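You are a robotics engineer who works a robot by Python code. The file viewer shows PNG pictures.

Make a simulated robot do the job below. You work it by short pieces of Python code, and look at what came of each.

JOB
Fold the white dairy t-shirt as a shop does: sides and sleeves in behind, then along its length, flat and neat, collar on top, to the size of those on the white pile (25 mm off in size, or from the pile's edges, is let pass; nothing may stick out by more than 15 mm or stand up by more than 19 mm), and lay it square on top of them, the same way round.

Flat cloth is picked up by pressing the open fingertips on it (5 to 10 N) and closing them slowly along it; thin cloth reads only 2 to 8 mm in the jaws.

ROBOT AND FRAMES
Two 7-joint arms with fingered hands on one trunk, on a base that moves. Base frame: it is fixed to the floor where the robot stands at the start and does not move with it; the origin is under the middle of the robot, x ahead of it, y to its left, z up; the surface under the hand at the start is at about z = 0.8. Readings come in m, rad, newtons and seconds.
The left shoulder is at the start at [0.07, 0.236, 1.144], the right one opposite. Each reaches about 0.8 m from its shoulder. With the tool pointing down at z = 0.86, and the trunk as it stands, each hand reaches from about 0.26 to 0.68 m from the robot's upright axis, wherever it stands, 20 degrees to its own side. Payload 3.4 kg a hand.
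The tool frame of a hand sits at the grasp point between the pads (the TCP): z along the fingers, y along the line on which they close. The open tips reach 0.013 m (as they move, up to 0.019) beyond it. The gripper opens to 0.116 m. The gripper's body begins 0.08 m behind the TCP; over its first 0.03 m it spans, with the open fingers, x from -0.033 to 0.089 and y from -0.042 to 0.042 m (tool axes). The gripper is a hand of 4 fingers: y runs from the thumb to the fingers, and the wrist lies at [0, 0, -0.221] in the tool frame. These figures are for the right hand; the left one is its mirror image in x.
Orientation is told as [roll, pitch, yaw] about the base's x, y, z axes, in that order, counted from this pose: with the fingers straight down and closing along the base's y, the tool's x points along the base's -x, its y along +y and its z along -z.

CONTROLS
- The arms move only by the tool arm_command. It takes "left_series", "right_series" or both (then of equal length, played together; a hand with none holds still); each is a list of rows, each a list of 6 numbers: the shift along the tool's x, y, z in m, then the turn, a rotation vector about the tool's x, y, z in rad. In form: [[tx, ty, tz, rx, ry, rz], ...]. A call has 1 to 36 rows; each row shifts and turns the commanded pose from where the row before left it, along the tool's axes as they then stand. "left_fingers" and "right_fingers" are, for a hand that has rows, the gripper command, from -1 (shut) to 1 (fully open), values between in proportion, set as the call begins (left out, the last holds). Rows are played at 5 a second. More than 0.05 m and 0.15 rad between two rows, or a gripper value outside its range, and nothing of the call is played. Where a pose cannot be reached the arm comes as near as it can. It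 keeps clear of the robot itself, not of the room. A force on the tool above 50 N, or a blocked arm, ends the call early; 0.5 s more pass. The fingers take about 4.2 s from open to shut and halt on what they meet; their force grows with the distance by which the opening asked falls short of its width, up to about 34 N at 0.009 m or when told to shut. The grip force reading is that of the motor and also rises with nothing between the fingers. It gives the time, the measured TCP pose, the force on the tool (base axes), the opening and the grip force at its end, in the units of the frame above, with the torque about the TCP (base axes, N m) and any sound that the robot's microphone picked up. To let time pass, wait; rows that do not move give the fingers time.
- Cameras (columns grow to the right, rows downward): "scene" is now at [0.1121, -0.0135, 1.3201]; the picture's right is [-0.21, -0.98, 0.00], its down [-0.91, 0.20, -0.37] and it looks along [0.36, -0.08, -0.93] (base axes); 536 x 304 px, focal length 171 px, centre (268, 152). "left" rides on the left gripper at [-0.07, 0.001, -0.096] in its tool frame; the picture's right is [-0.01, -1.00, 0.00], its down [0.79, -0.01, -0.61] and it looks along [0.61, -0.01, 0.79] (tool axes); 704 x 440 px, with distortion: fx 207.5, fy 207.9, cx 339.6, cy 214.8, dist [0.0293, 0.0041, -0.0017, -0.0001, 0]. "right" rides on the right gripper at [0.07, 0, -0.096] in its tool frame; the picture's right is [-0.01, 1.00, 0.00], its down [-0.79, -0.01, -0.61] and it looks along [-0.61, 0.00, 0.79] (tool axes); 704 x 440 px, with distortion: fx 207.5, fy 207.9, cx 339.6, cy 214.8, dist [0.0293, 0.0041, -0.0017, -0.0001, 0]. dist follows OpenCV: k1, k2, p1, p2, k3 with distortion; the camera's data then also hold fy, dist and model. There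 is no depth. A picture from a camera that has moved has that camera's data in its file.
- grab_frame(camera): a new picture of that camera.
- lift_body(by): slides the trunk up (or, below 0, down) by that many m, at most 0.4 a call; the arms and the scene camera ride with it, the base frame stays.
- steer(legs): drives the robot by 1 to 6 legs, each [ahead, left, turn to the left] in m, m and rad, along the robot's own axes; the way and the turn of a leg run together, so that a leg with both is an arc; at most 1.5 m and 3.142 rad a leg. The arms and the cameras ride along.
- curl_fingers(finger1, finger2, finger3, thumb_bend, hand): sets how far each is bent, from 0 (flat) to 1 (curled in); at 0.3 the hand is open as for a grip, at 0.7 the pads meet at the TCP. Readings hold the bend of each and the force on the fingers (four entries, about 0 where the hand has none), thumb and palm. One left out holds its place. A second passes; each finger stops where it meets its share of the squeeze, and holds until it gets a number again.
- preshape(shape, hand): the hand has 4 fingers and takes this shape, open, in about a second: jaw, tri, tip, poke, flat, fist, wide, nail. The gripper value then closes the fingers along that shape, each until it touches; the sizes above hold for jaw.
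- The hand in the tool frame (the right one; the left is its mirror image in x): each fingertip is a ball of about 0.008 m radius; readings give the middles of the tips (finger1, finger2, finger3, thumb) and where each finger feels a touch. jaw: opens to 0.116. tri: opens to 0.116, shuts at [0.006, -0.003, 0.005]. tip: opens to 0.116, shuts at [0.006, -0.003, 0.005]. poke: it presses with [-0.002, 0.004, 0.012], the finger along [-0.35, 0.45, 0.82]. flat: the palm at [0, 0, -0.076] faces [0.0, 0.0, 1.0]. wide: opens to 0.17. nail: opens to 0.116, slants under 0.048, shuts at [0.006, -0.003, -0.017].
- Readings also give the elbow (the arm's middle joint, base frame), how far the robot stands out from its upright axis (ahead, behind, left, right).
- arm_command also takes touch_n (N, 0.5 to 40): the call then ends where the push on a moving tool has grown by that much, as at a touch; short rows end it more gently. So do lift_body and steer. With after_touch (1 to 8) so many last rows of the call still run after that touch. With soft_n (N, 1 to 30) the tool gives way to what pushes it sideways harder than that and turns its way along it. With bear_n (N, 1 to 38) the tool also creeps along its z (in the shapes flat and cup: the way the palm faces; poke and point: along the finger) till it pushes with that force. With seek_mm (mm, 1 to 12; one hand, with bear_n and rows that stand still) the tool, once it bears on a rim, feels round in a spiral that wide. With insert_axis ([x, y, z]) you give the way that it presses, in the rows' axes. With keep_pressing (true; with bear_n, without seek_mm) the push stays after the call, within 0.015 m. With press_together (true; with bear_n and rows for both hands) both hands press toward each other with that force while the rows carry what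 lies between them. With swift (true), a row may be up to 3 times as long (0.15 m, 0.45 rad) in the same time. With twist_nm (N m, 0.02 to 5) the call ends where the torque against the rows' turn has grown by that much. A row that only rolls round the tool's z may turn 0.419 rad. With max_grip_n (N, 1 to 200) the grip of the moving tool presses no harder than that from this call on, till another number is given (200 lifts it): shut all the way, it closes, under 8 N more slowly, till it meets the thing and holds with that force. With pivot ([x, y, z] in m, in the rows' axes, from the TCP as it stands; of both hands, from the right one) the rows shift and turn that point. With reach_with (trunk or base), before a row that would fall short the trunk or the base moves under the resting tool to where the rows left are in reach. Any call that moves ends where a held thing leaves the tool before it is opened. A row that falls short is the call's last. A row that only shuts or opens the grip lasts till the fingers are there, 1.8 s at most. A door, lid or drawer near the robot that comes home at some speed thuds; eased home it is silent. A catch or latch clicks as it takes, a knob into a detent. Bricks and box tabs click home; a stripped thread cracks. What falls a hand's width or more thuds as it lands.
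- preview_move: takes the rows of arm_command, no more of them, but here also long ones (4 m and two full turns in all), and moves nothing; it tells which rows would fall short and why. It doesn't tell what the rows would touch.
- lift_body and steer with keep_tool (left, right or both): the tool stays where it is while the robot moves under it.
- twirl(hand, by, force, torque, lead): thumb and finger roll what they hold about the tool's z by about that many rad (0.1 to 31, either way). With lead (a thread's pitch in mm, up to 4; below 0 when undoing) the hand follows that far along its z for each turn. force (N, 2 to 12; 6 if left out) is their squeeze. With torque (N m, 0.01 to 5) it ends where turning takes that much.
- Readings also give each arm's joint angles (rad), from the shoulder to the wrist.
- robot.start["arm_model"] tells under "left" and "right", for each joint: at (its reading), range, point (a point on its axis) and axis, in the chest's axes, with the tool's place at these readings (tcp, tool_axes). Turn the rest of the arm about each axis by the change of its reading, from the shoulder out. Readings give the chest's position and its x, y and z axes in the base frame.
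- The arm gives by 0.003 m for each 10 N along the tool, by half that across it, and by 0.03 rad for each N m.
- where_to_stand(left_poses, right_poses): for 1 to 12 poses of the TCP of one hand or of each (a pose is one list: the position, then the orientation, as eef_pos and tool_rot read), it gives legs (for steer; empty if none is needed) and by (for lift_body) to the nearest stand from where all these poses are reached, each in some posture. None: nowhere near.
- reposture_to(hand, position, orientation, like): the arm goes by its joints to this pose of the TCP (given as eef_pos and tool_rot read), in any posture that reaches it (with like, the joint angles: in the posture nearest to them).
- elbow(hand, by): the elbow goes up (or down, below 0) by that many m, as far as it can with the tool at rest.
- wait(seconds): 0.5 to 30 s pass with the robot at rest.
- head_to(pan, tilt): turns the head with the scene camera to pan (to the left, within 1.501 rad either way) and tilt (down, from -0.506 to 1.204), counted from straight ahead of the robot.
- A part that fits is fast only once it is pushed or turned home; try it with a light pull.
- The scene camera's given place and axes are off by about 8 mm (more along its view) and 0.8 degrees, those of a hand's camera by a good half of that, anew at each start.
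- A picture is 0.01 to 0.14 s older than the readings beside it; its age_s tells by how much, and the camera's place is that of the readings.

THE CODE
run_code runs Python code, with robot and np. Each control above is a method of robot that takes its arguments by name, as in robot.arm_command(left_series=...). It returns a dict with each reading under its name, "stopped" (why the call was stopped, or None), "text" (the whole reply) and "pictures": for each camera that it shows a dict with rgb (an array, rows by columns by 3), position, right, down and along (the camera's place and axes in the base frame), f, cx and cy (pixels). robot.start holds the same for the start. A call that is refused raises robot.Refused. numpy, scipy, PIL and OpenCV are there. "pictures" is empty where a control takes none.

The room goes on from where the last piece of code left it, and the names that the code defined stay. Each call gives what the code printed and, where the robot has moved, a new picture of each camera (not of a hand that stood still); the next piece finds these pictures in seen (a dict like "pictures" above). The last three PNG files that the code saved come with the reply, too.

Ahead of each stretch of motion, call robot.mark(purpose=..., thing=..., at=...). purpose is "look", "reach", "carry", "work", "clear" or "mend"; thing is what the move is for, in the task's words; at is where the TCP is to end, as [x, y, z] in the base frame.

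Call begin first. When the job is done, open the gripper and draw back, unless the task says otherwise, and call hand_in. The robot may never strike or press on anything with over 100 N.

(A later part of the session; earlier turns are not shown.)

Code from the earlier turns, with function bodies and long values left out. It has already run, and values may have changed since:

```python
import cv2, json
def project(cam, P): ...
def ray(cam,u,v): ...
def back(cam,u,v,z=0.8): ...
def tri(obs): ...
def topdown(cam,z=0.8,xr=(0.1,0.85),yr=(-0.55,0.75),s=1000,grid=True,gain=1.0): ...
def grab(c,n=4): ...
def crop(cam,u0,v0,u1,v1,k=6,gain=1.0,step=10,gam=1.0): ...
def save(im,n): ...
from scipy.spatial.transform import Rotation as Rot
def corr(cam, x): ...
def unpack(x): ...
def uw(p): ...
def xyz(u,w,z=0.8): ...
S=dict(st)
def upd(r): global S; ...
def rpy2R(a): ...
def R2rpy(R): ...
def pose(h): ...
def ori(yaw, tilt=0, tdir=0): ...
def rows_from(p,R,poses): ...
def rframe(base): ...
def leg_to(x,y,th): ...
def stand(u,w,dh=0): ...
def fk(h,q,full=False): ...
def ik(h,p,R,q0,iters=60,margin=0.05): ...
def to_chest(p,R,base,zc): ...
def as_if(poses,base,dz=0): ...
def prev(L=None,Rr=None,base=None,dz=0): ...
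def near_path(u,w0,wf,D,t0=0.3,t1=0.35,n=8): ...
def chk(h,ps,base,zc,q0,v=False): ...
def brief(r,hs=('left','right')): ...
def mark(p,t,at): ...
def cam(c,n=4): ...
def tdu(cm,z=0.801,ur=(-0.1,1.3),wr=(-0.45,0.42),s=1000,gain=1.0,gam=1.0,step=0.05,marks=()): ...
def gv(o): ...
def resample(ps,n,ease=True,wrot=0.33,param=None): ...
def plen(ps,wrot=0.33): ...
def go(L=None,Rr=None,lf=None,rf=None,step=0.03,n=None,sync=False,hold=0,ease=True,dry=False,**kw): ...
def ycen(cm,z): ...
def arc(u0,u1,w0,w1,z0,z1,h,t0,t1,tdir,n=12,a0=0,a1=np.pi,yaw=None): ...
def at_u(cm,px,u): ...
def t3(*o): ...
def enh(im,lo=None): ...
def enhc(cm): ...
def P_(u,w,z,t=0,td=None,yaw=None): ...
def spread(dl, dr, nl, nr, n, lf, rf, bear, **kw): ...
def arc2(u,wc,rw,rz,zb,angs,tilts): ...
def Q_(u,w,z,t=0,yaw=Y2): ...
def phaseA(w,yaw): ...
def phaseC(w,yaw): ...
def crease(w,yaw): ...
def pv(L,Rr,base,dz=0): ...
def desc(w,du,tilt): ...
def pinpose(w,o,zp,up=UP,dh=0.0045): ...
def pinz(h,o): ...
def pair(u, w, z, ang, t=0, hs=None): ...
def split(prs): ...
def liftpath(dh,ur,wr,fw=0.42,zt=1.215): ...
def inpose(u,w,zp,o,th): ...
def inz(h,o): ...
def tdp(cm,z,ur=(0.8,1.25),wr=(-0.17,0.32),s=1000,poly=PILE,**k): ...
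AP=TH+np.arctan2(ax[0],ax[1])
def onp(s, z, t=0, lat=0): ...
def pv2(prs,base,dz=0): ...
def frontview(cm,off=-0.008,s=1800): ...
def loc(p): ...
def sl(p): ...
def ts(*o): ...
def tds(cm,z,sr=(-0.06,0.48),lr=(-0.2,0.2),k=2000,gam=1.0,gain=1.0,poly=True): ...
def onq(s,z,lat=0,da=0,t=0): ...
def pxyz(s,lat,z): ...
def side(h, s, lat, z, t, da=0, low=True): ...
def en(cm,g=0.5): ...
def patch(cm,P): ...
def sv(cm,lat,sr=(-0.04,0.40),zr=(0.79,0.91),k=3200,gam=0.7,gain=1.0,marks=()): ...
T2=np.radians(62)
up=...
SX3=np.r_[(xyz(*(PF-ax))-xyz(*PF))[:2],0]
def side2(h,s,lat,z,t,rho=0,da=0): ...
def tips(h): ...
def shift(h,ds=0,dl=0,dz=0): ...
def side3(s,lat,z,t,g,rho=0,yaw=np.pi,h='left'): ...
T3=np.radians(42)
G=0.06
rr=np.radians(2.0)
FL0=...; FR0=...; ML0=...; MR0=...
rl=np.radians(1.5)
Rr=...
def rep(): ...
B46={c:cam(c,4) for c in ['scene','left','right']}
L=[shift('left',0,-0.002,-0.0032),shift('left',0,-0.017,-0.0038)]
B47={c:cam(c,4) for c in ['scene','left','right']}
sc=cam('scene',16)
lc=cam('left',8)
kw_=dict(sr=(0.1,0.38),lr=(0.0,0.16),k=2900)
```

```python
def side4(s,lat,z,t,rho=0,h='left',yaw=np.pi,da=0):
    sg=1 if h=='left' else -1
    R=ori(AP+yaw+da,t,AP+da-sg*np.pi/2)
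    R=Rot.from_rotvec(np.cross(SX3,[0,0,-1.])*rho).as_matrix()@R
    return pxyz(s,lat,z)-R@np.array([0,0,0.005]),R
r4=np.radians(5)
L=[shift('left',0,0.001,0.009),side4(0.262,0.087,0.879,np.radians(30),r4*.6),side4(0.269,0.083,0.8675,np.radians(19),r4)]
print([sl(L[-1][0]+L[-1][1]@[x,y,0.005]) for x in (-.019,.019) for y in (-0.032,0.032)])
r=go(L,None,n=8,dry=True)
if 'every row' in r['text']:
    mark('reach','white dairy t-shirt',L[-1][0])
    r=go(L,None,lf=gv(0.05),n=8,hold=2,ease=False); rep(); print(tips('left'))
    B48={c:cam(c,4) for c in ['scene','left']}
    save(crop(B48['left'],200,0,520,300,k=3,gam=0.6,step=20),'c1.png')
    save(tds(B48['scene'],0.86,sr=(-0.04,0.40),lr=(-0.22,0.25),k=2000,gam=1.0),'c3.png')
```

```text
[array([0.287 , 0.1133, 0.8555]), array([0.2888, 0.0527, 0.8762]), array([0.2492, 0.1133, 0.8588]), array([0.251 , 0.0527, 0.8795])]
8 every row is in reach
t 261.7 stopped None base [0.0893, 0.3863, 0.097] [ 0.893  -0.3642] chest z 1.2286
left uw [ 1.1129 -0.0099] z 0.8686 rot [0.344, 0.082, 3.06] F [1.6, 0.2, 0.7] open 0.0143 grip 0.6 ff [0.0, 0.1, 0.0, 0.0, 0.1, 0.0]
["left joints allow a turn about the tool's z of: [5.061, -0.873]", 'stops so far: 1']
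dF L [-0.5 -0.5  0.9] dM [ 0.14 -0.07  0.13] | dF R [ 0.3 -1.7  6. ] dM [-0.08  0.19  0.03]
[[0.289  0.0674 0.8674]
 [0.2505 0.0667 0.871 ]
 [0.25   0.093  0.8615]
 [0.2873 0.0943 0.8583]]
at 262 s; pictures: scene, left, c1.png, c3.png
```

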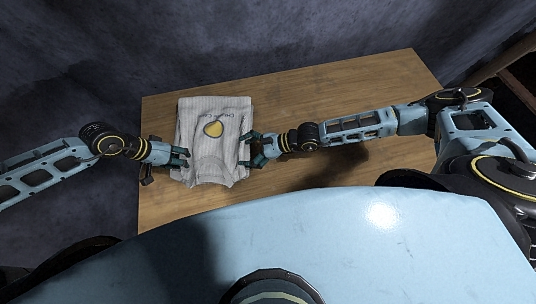

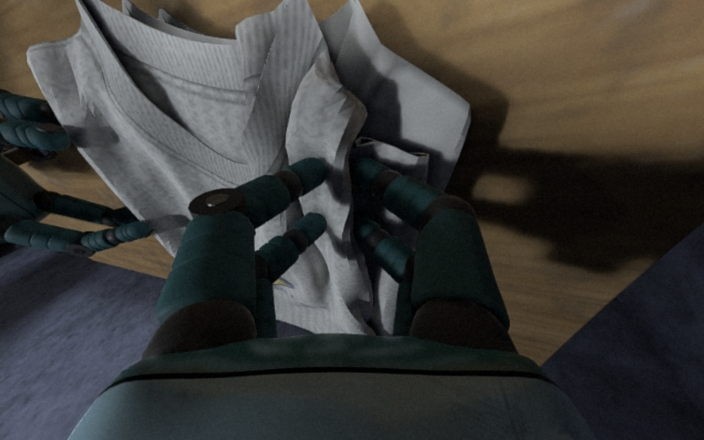

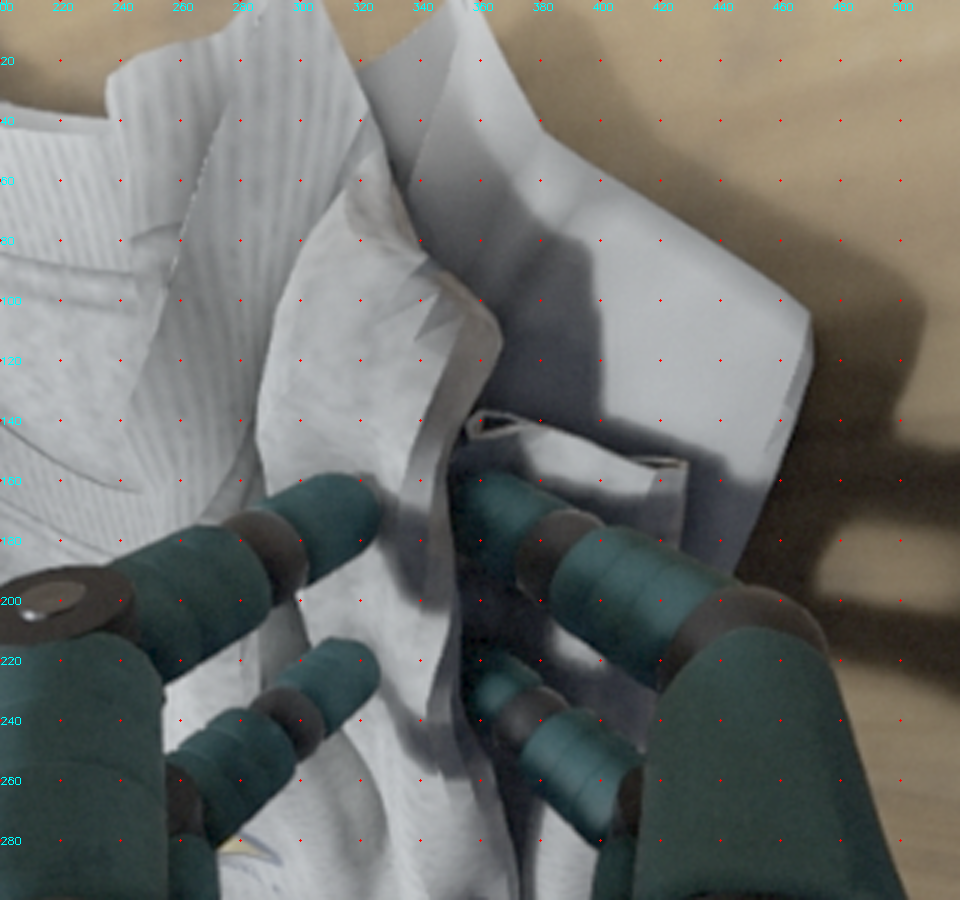

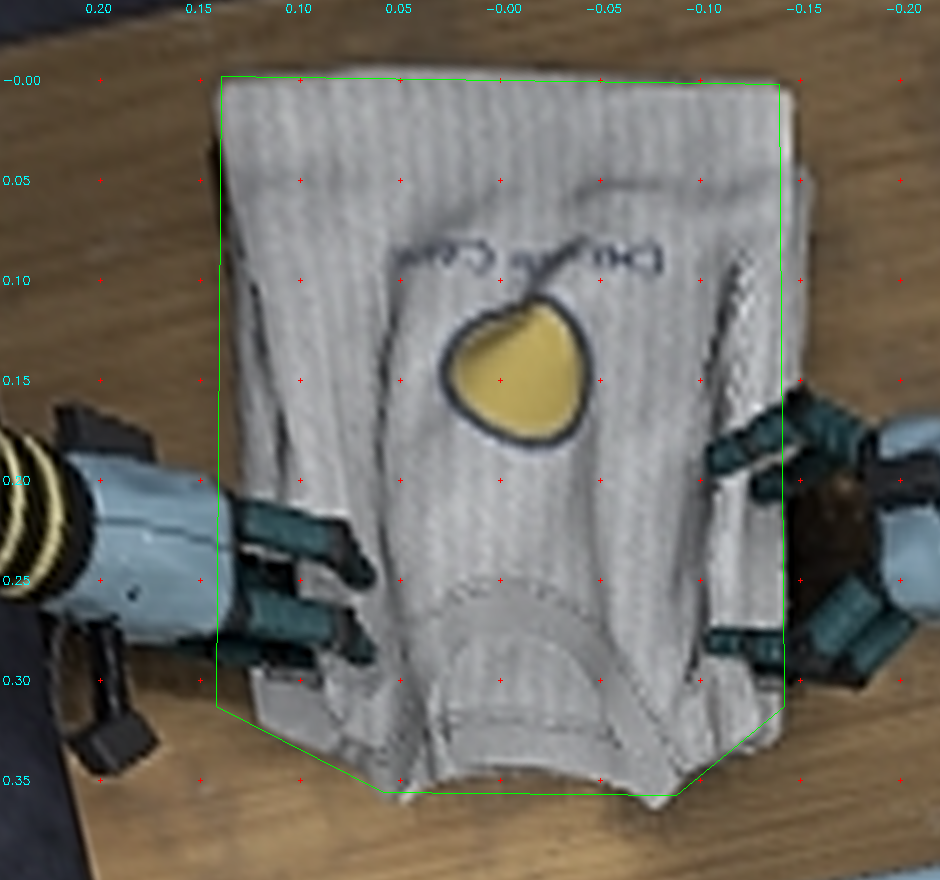

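```python
print(gv(0.05),gv(0.06),gv(0.036))
L=[shift('left',0,-0.001,0.004)]
mark('reach','white dairy t-shirt',L[-1][0])
r=go(L,None,lf=-1,n=2,hold=4,ease=False,max_grip_n=12); rep(); print(tips('left'))
B49={c:cam(c,4) for c in ['scene','left']}
save(crop(B49['left'],250,60,470,280,k=5,gam=0.5,step=20),'c1.png')
```

```text
-0.13793103448275856 0.0344827586206895 -0.3793103448275863
t 263.5 stopped None base [0.0893, 0.3863, 0.097] [ 0.893  -0.3642] chest z 1.2286
left uw [ 1.1118 -0.0108] z 0.8721 rot [0.346, 0.082, 3.06] F [1.3, 0.0, 0.1] open 0.0105 grip 12.6 ff [0.0, 0.0, 0.0, 0.1, 0.2, 0.0]
["left joints allow a turn about the tool's z of: [5.061, -0.873]", 'stops so far: 1']
dF L [-0.8 -1.   0.5] dM [ 0.15 -0.07  0.13] | dF R [ 0.2 -2.2  6.4] dM [-0.08  0.22  0.04]
[[0.2895 0.0719 0.8716]
 [0.2512 0.0701 0.8744]
 [0.2511 0.0881 0.869 ]
 [0.2883 0.0875 0.8647]]
at 264 s; pictures: scene, left, c1.png
```

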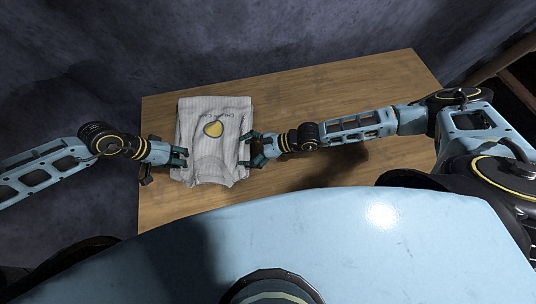

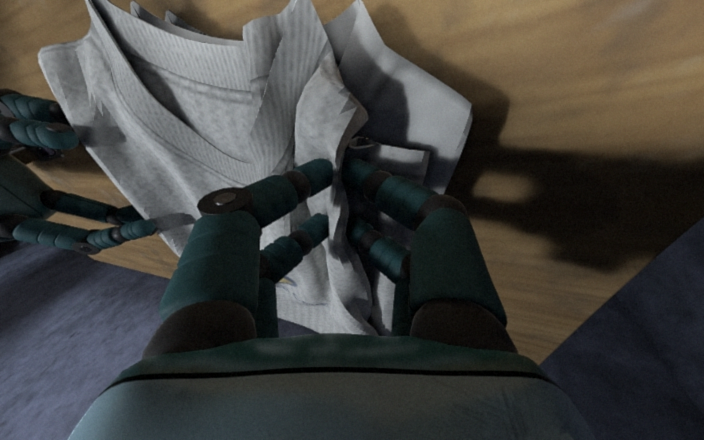

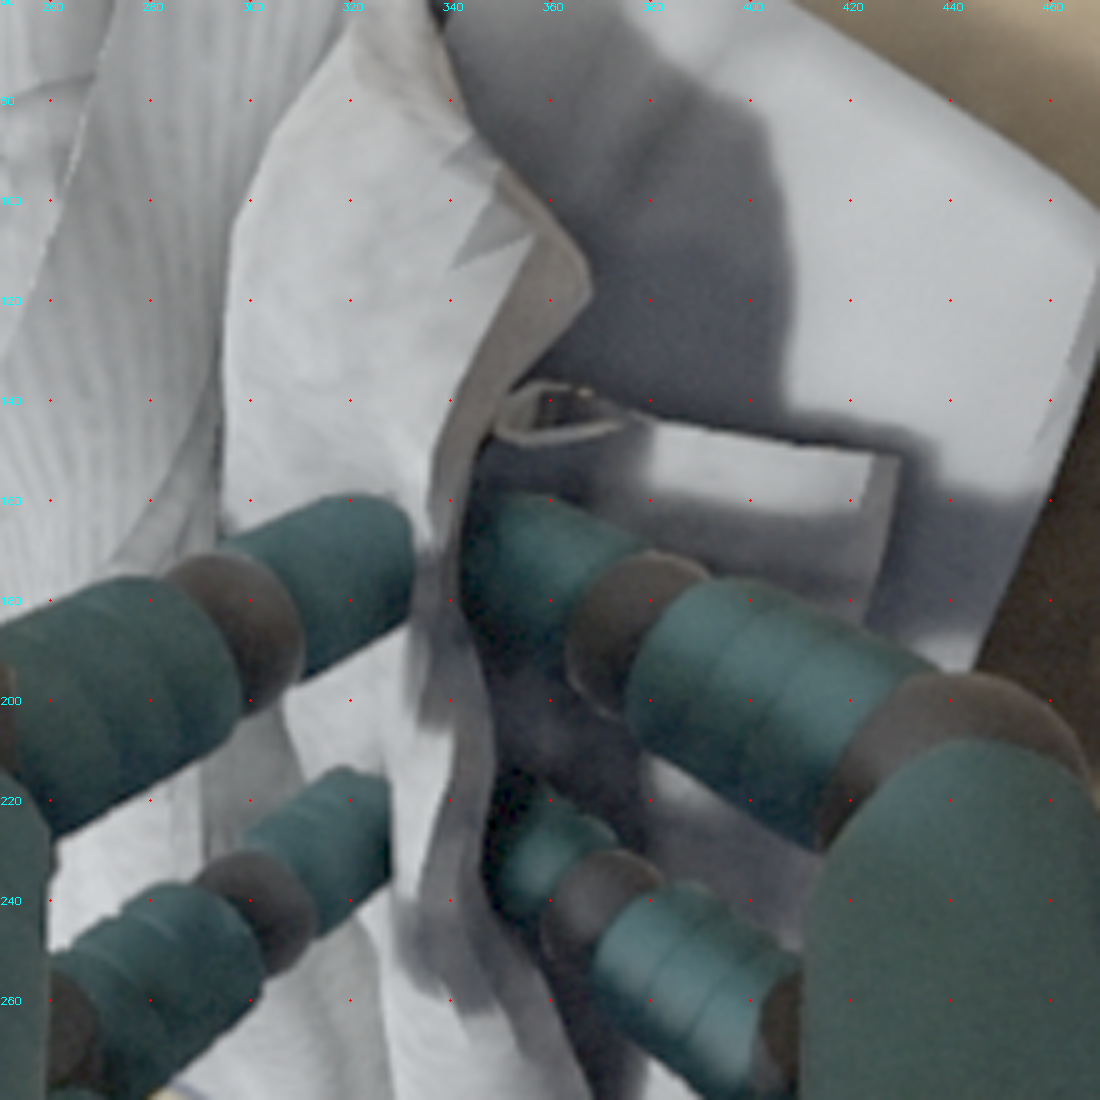

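```python
L=[side4(0.270,0.086,0.878,np.radians(26),r4),side4(0.272,0.114,0.877,np.radians(48),r4)]
r=go(L,None,n=9,dry=True)
if 'every row' in r['text']:
    mark('work','white dairy t-shirt',L[-1][0])
    r=go(L,None,n=9,hold=2); rep(); print(tips('left'))
    B50={c:cam(c,4) for c in ['scene','left','right']}
    save(crop(B50['left'],160,0,500,330,k=3,gam=0.6,step=20),'c1.png')
    save(tds(B50['scene'],0.86,sr=(-0.04,0.40),lr=(-0.22,0.25),k=2200,gam=1.0),'c3.png')
```

```text
9 every row is in reach
t 265.9 stopped None base [0.0893, 0.3863, 0.097] [ 0.893  -0.3642] chest z 1.2286
left uw [ 1.1491 -0.0039] z 0.8803 rot [0.843, 0.092, 3.056] F [2.4, 0.2, -1.0] open 0.0097 grip 12.3 ff [0.1, 0.0, 0.0, 0.1, 0.1, 0.1]
["left joints allow a turn about the tool's z of: [4.189, -1.745]", 'stops so far: 1']
dF L [ 0.5 -0.6 -0.4] dM [-0.05  0.02 -0.05] | dF R [ 0.2 -2.   6.2] dM [-0.05  0.22  0.04]
[[0.2901 0.111  0.8828]
 [0.2522 0.1085 0.8869]
 [0.251  0.1207 0.8757]
 [0.2887 0.1217 0.8699]]
at 266 s; pictures: scene, left, c1.png, c3.png
```

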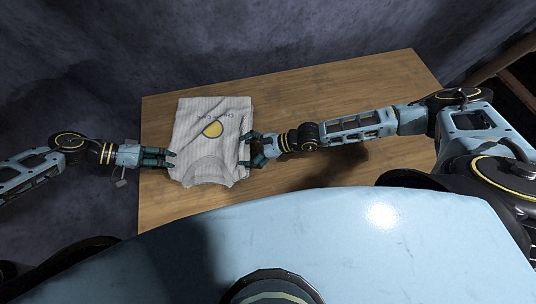

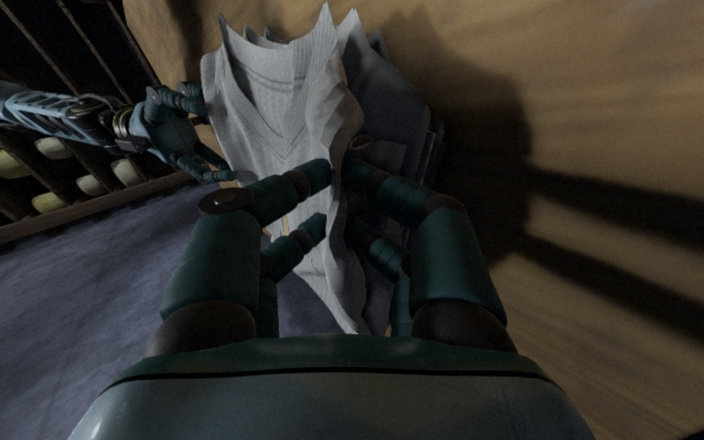

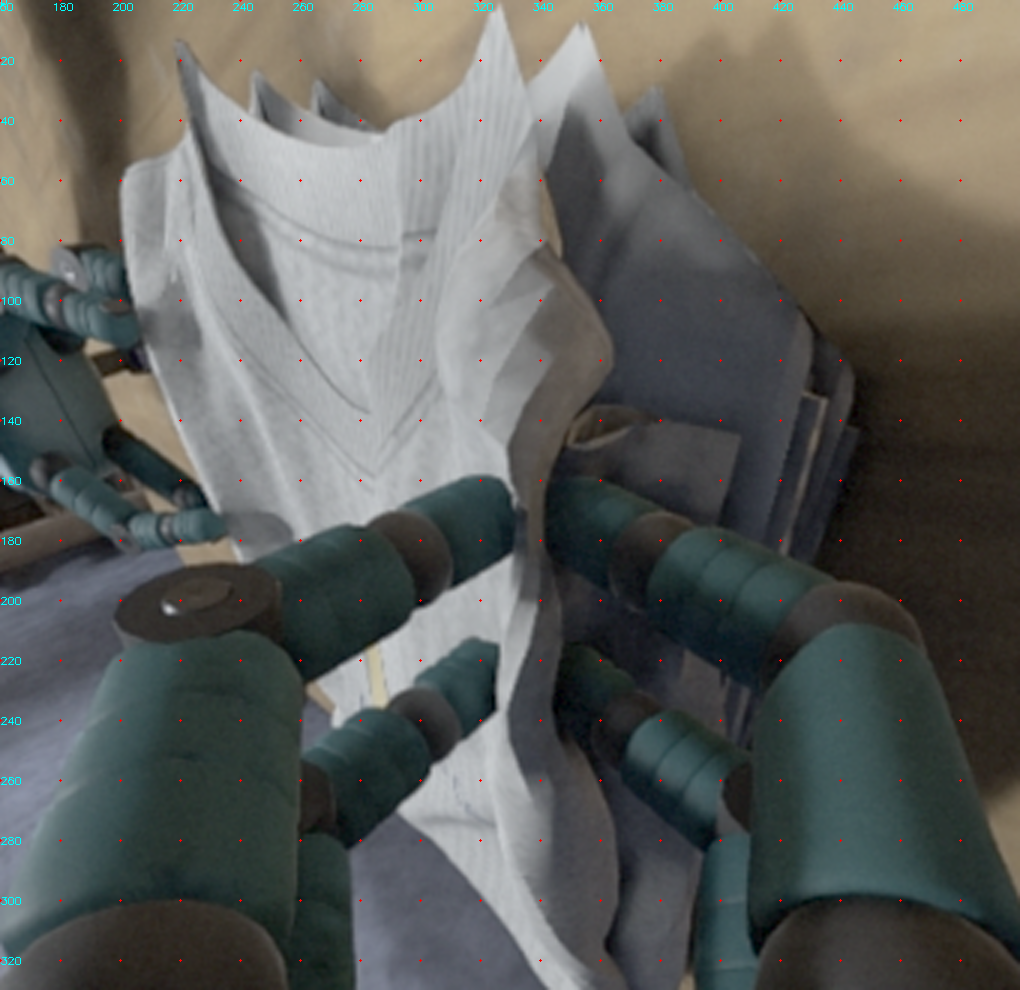

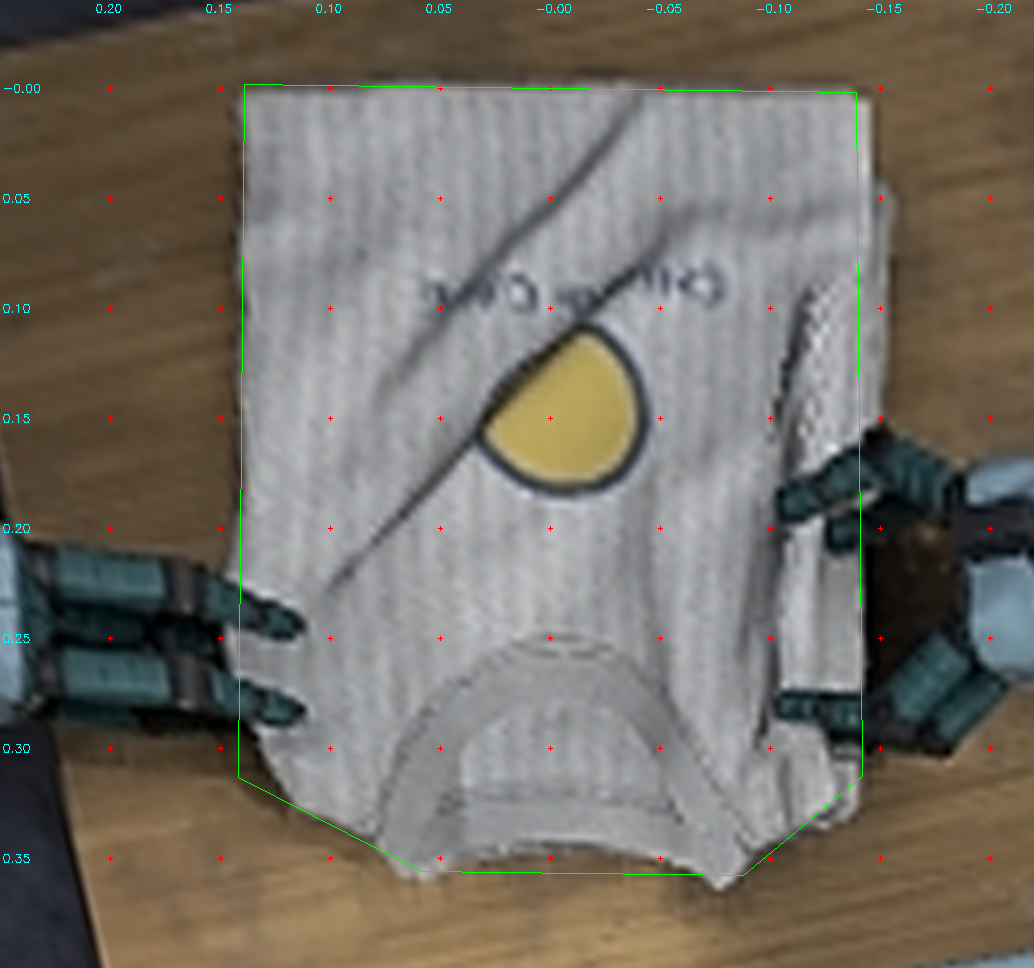

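```python
L=[side4(0.264,0.117,0.875,np.radians(52),r4),side4(0.258,0.122,0.869,np.radians(55),r4)]
r=go(L,None,n=5,dry=True)
if 'every row' in r['text']:
    mark('work','white dairy t-shirt',L[-1][0])
    r=go(L,None,n=5,hold=2); rep(); print(tips('left'))
    B51={c:cam(c,4) for c in ['scene','left','right']}
    save(crop(B51['left'],160,0,500,330,k=3,gam=0.55,step=20),'c1.png')
    save(tds(B51['scene'],0.86,sr=(-0.04,0.40),lr=(-0.22,0.25),k=2200,gam=1.0),'c3.png')
```

```text
5 every row is in reach
t 267.6 stopped None base [0.0893, 0.3863, 0.097] [ 0.893  -0.3642] chest z 1.2286
left uw [1.1548 0.0093] z 0.8719 rot [0.953, 0.085, 3.063] F [1.9, 0.9, -0.9] open 0.0097 grip 11.7 ff [0.1, 0.0, 0.0, 0.0, 0.0, 0.0]
["left joints allow a turn about the tool's z of: [4.014, -2.094]", 'stops so far: 1']
dF L [ 0.   0.  -0.4] dM [-0.12 -0.02 -0.07] | dF R [-0.1 -1.3  5.7] dM [-0.05  0.15  0.02]
[[0.2784 0.1196 0.8753]
 [0.2404 0.1175 0.8794]
 [0.2392 0.1284 0.8669]
 [0.277  0.1289 0.8613]]
at 268 s; pictures: scene, left, c1.png, c3.png
```

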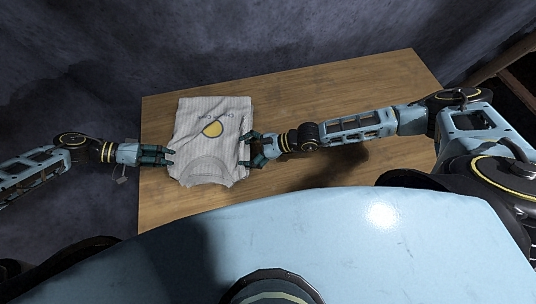

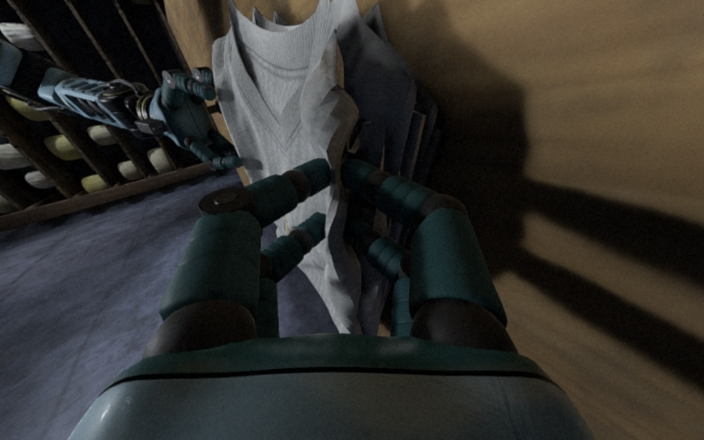

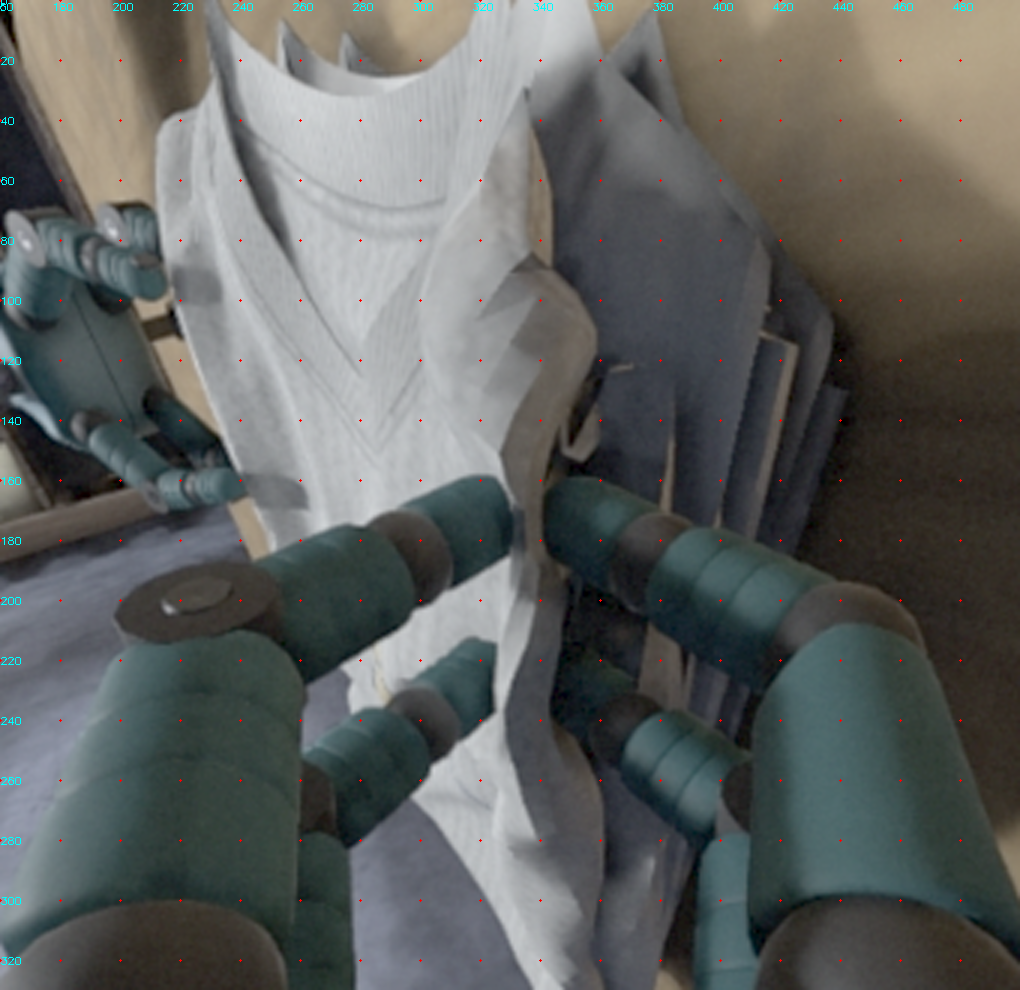

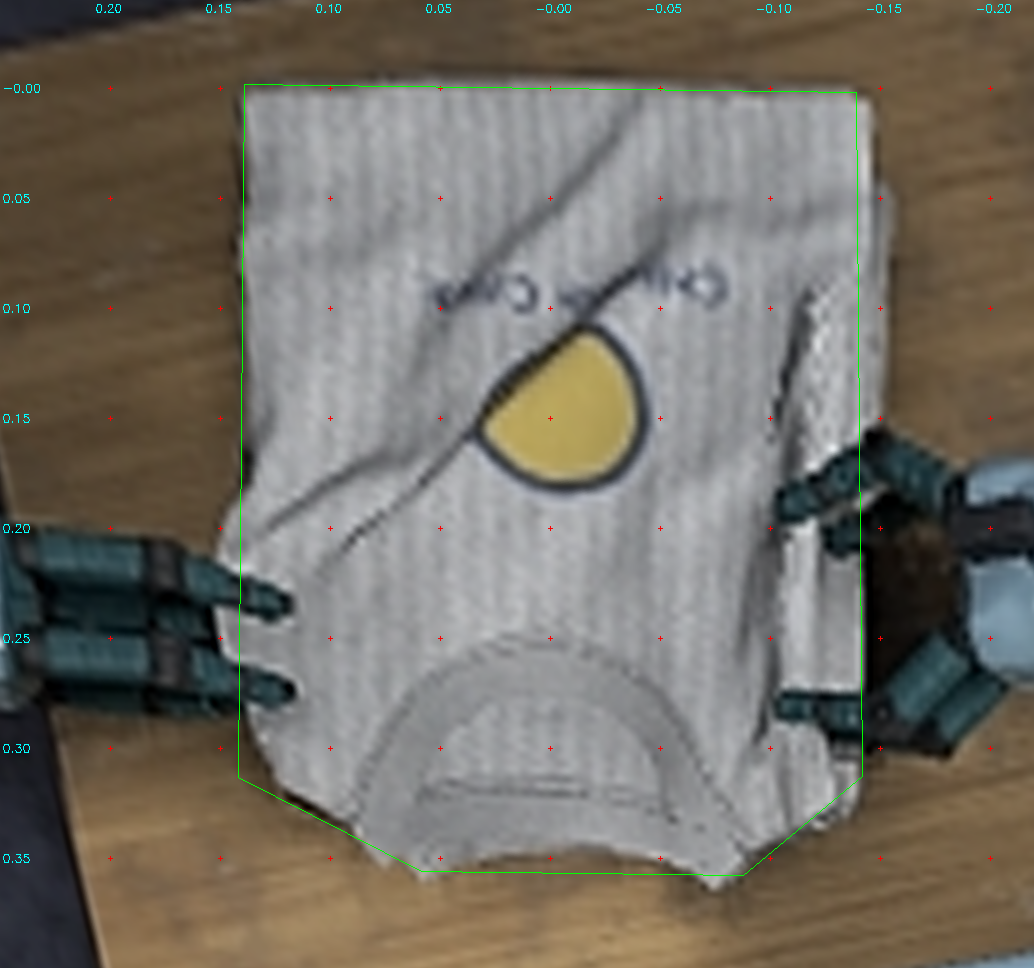

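```python
lc=cam('left',24)
def en2(cm,box,k,lo=8,hi=120,g=0.7):
    im=cm['rgb'][box[1]:box[3],box[0]:box[2]].astype(float)
    im=np.clip((im-lo)/(hi-lo),0,1)**g*255
    return cv2.resize(im.astype(np.uint8),None,fx=k,fy=k,interpolation=cv2.INTER_CUBIC)
save(np.hstack([en2(B50['left'],(320,100,440,340),4),en2(lc,(320,100,440,340),4,hi=90)]),'c1.png')
save(en2(lc,(325,105,425,205),10,hi=80),'c2.png')
print(ts((B49['left'],349,144),(B50['left'],350,147),(lc,349,151)))
print('fold corner',ts((B49['left'],429.5,152),(B50['left'],407,145)),ts((B48['left'],429,154),(B50['left'],407,145),(lc,385,133)))
```

```text
(array([0.2736, 0.0704, 0.8231]), array([0.0113, 0.0024, 0.0123]))
fold corner (array([0.2894, 0.1211, 0.8263]), array([0.001, 0.001])) (array([0.2914, 0.1223, 0.8333]), array([0.0007, 0.0032, 0.0026]))
at 268 s; pictures: c1.png, c2.png
```

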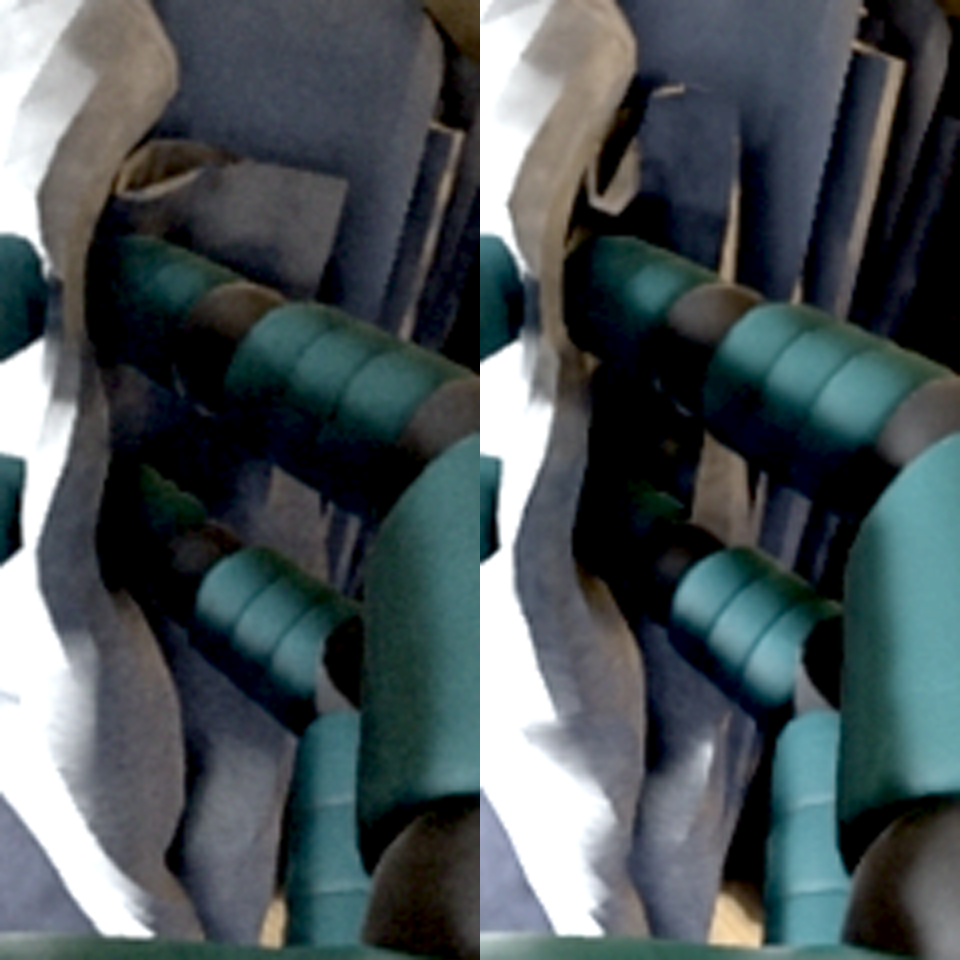

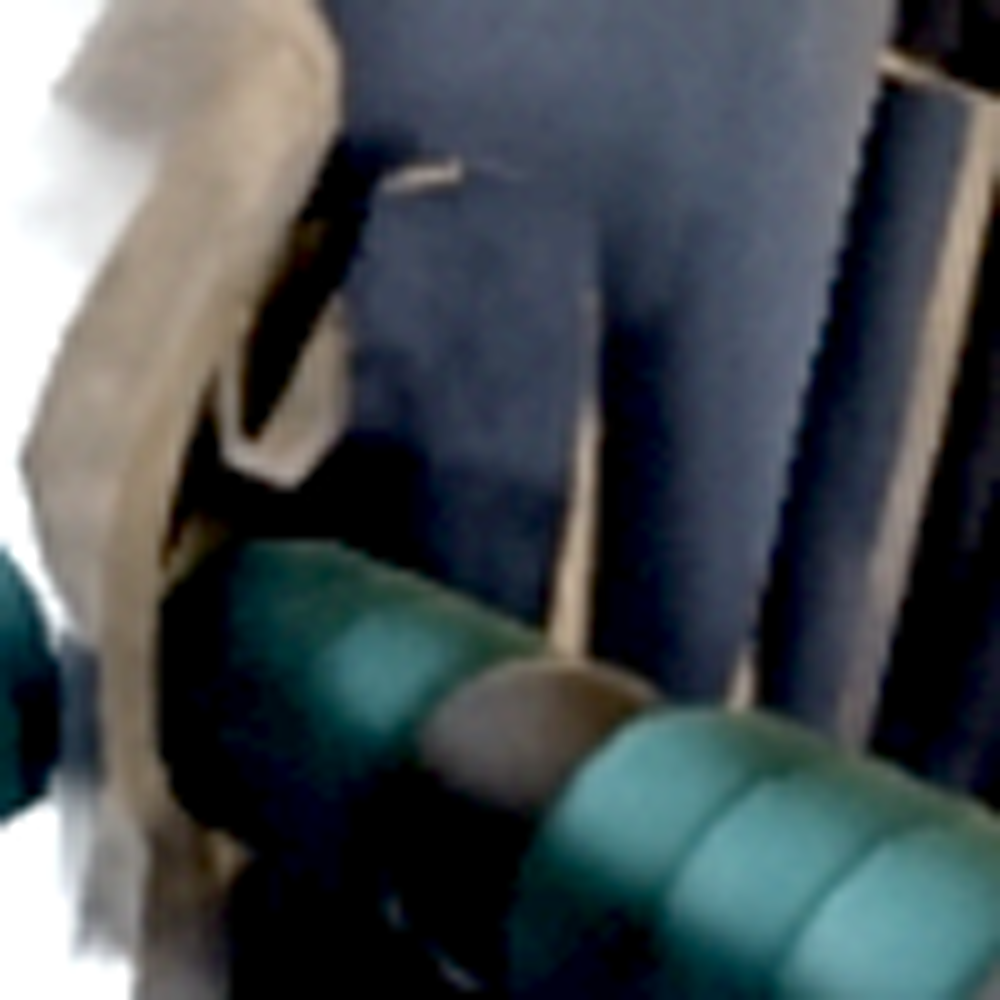

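```python
L=[shift('left',0,0.0,0.001),shift('left',0,0.008,0.001),shift('left',0,0.03,0.006),shift('left',0,0.05,0.014)]
Rr=[shift('right',0,0.0,0.005),shift('right',0,-0.006,0.011),shift('right',0,-0.024,0.012),shift('right',0,-0.048,0.022)]
mark('clear','white dairy t-shirt',L[-1][0])
pl_,pr_=pose('left'),pose('right')
rl_=[[0.]*6]*2+rows_from(*pl_,resample([pl_]+L,8,False)); rr_=rows_from(*pr_,resample([pr_]+Rr,10,False))
r=robot.arm_command(left_series=rl_,right_series=rr_,left_fingers=gv(0.03),max_grip_n=200); brief(r)
A52={c:cam(c,6) for c in ['scene','left','right']}
save(crop(A52['left'],160,0,500,330,k=3,gam=0.55,step=20),'c1.png')
save(np.vstack([sv(A52['right'],-0.138),sv(A52['right'],0.0)]),'c2.png')
save(tds(A52['scene'],0.86,sr=(-0.04,0.40),lr=(-0.22,0.25),k=2200,gam=1.0),'c3.png')
```

```text
t 270.1 stopped None base [0.0893, 0.3863, 0.097] [ 0.893  -0.3642] chest z 1.2286
left uw [1.2045 0.0199] z 0.885 rot [0.953, 0.085, 3.065] F [2.6, 0.6, -0.9] open 0.0307 grip 0.1 ff [0.0, 0.0, 0.1, 0.0, 0.1, 0.1]
right uw [ 0.8574 -0.0366] z 0.8908 rot [-0.061, -1.087, 1.546] F [-1.8, 0.3, 1.5] open 0.0693 grip 0.1 ff [0.0, 0.1, 0.0, 0.1, 0.1, 0.0]
at 270 s; pictures: scene, right, left, c1.png, c2.png, c3.png
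```

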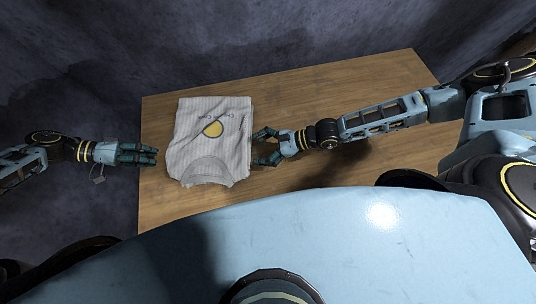

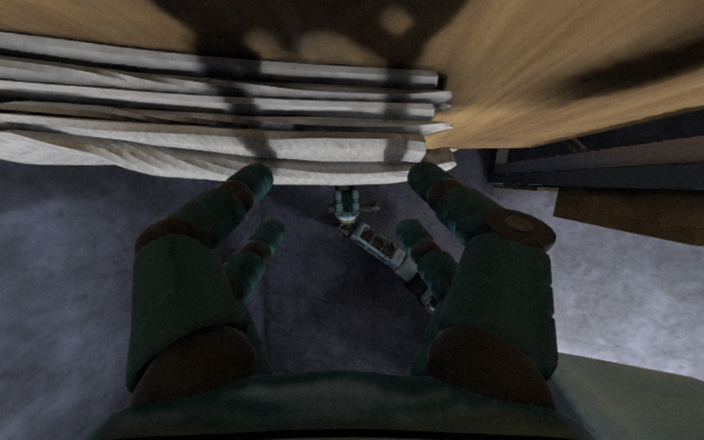

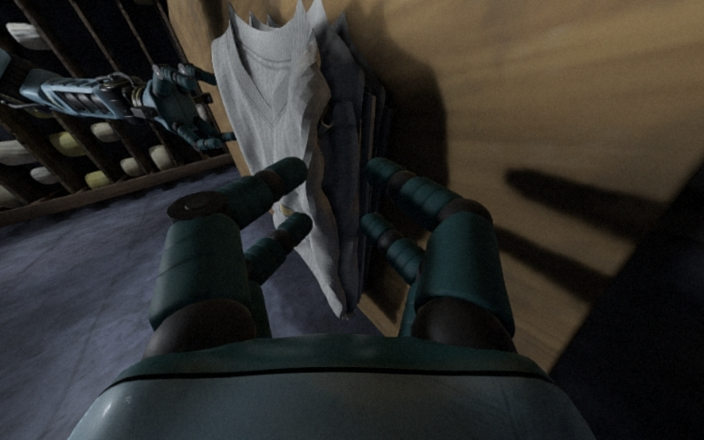

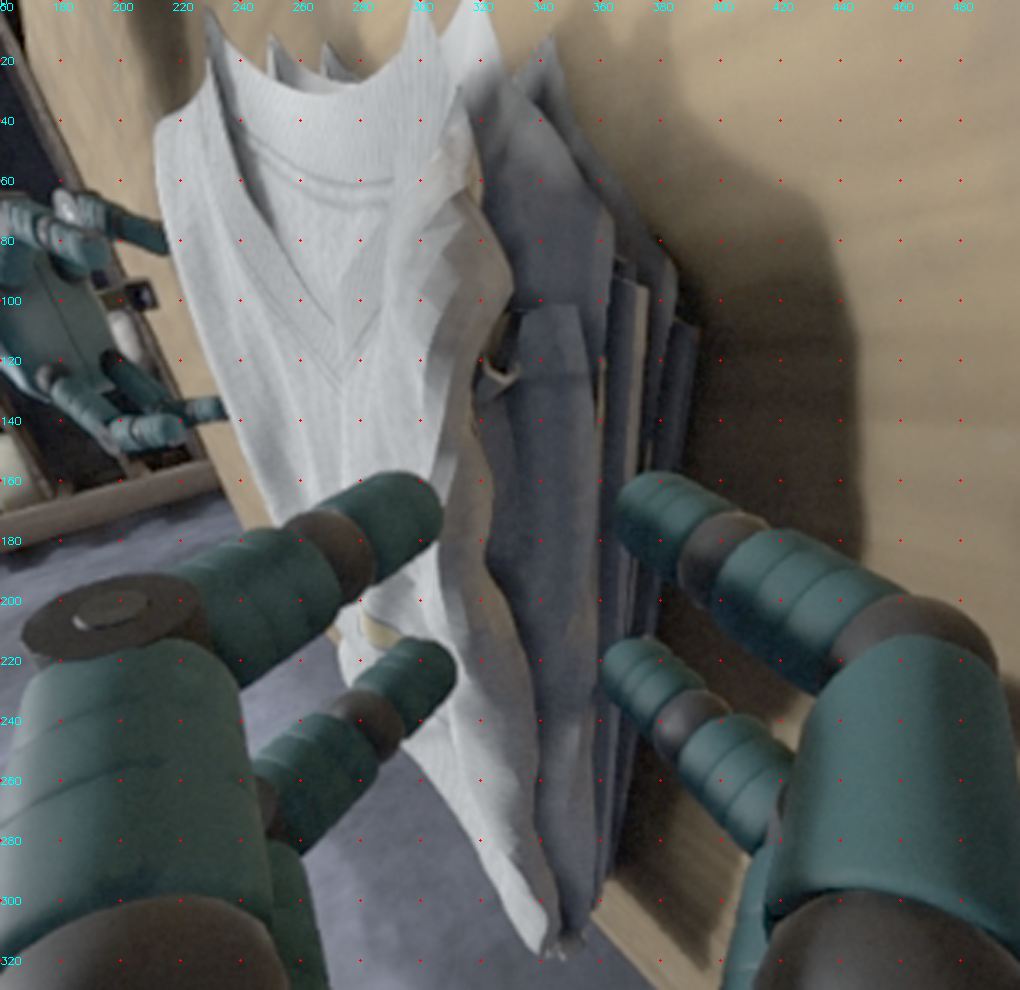

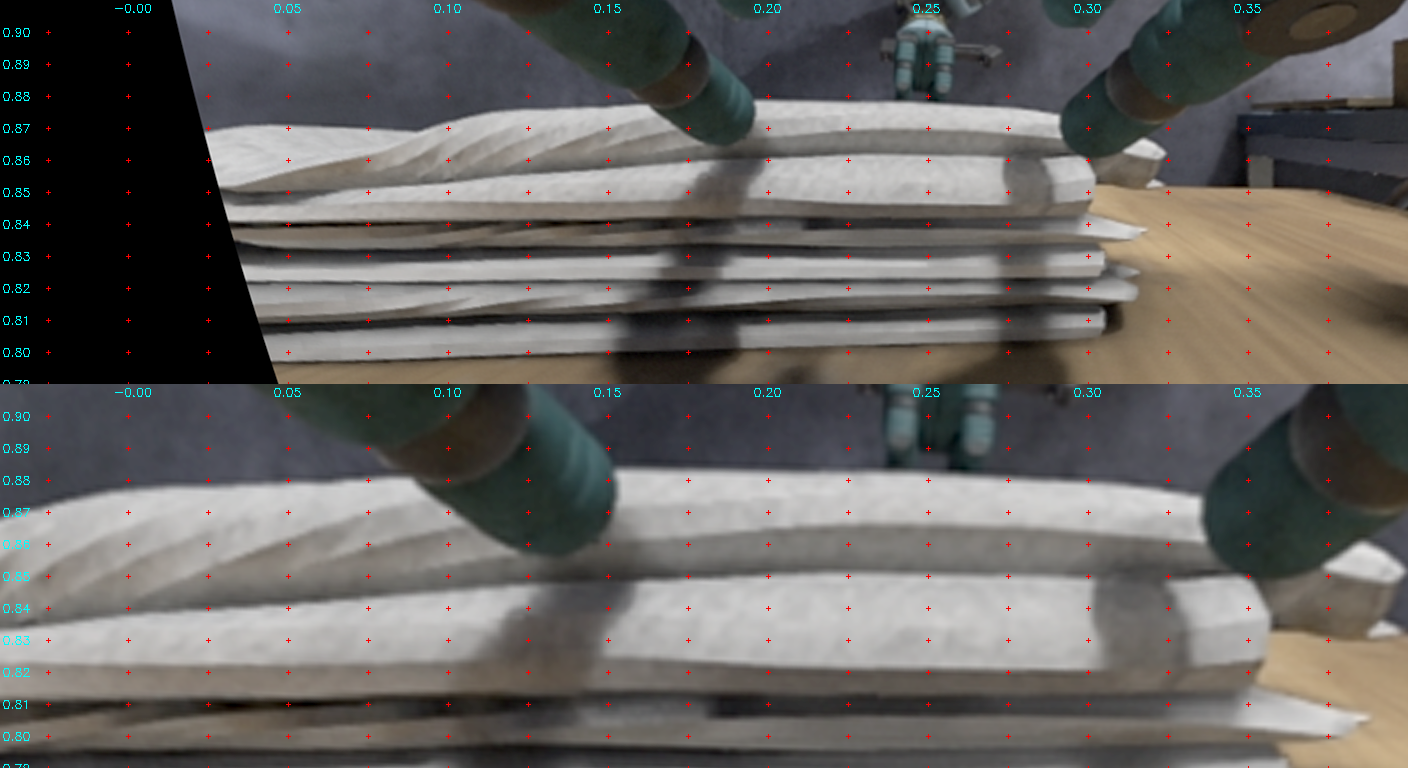

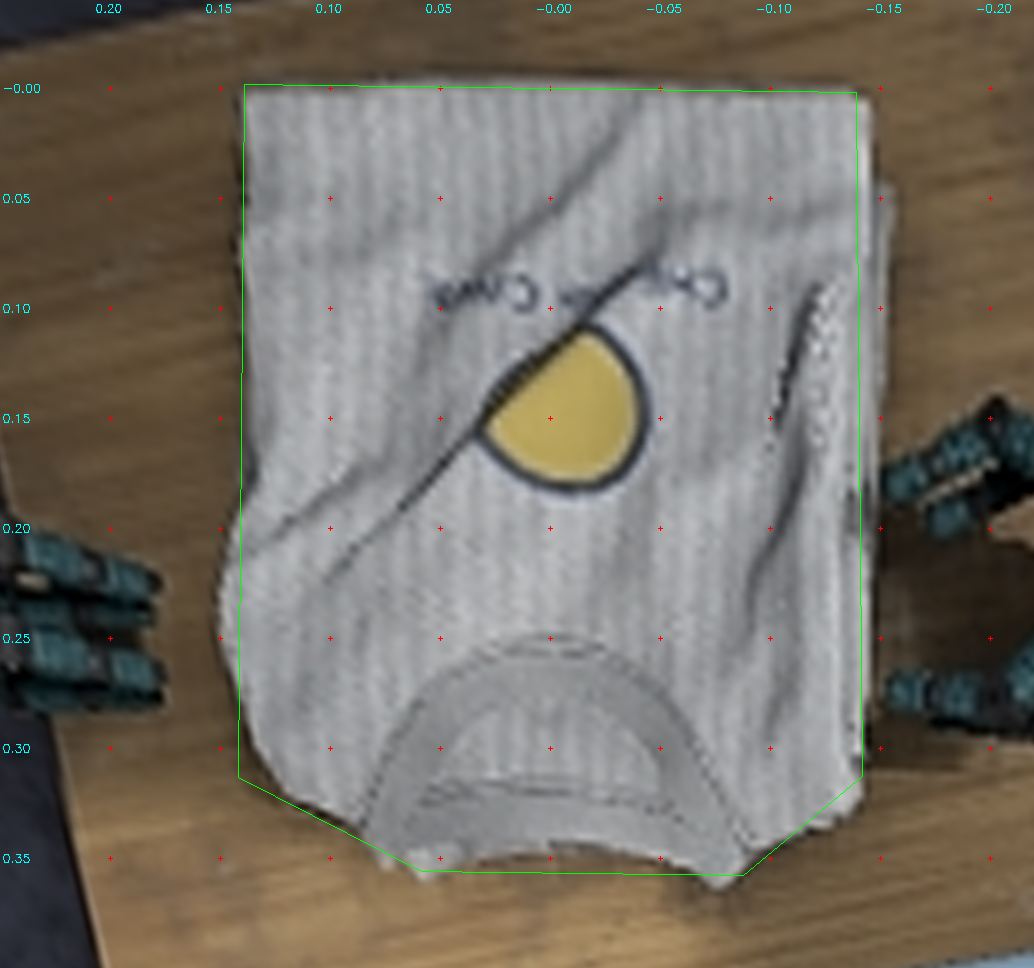

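```python
def topR(s,lat,z,t=0,rho=0):
    R=ori(AP+np.pi/2,t,AP+np.pi/2); R=Rot.from_rotvec(np.cross(SX3,[0,0,-1.])*rho).as_matrix()@R
    return pxyz(s,lat,z),R
def topL(s,lat,z,t=0,rho=0):
    R=ori(AP+np.pi,t,AP-np.pi/2); R=Rot.from_rotvec(np.cross(SX3,[0,0,-1.])*rho).as_matrix()@R
    return pxyz(s,lat,z),R
d2=np.radians
L=[topL(0.22,0.16,0.925,d2(38)),topL(0.10,0.10,0.925,d2(10)),topL(0.052,0.088,0.90,0),topL(0.050,0.088,0.867,0)]
Rr=[topR(0.235,-0.14,0.925,d2(42)),topR(0.225,-0.055,0.925,d2(14)),topR(0.222,-0.035,0.905,d2(5)),topR(0.222,-0.035,0.876,d2(5))]
r=go(L,Rr,step=0.022,sync=True,dry=True)
if 'every row' in r['text']:
    mark('reach','white dairy t-shirt',L[-1][0])
    r=go(L,Rr,rf=gv(0.04),step=0.022,sync=True,hold=2)
    FL0=np.array(S['left_mean force']); FR0=np.array(S['right_mean force']); ML0=np.array(S['left_moment']); MR0=np.array(S['right_moment'])
    print(uw(S['left_elbow']),tips('left'),tips('right'))
    B53={c:cam(c,3) for c in ['scene','left','right']}
```

```text
17 every row is in reach
t 274.0 stopped None base [0.0893, 0.3863, 0.097] [ 0.893  -0.3642] chest z 1.2294
left uw [1.0745 0.2067] z 0.8676 rot [0.005, 0.002, 3.054] F [0.1, -0.5, 1.1] open 0.0307 grip 0.1 ff [0.1, 0.0, 0.0, 0.1, 0.0, 0.1]
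right uw [0.9907 0.0137] z 0.876 rot [-0.002, -0.086, 1.492] F [-0.3, 0.3, 0.6] open 0.0405 grip 0.1 ff [0.1, 0.0, 0.0, 0.1, 0.0, 0.0]
["left joints allow a turn about the tool's z of: [4.887, -0.873]", "right joints allow a turn about the tool's z of: [1.222, -4.712]", 'stops so far: 1']
[ 1.2339 -0.0389] [[0.0694 0.065  0.864 ]
 [0.0311 0.0645 0.8641]
 [0.0304 0.1092 0.8632]
 [0.0675 0.1111 0.8627]] [[ 0.2504 -0.0528  0.8703]
 [ 0.2502 -0.0147  0.8737]
 [ 0.1944 -0.0141  0.8737]
 [ 0.1944 -0.0513  0.8696]]
at 274 s; pictures: scene, right, left
```

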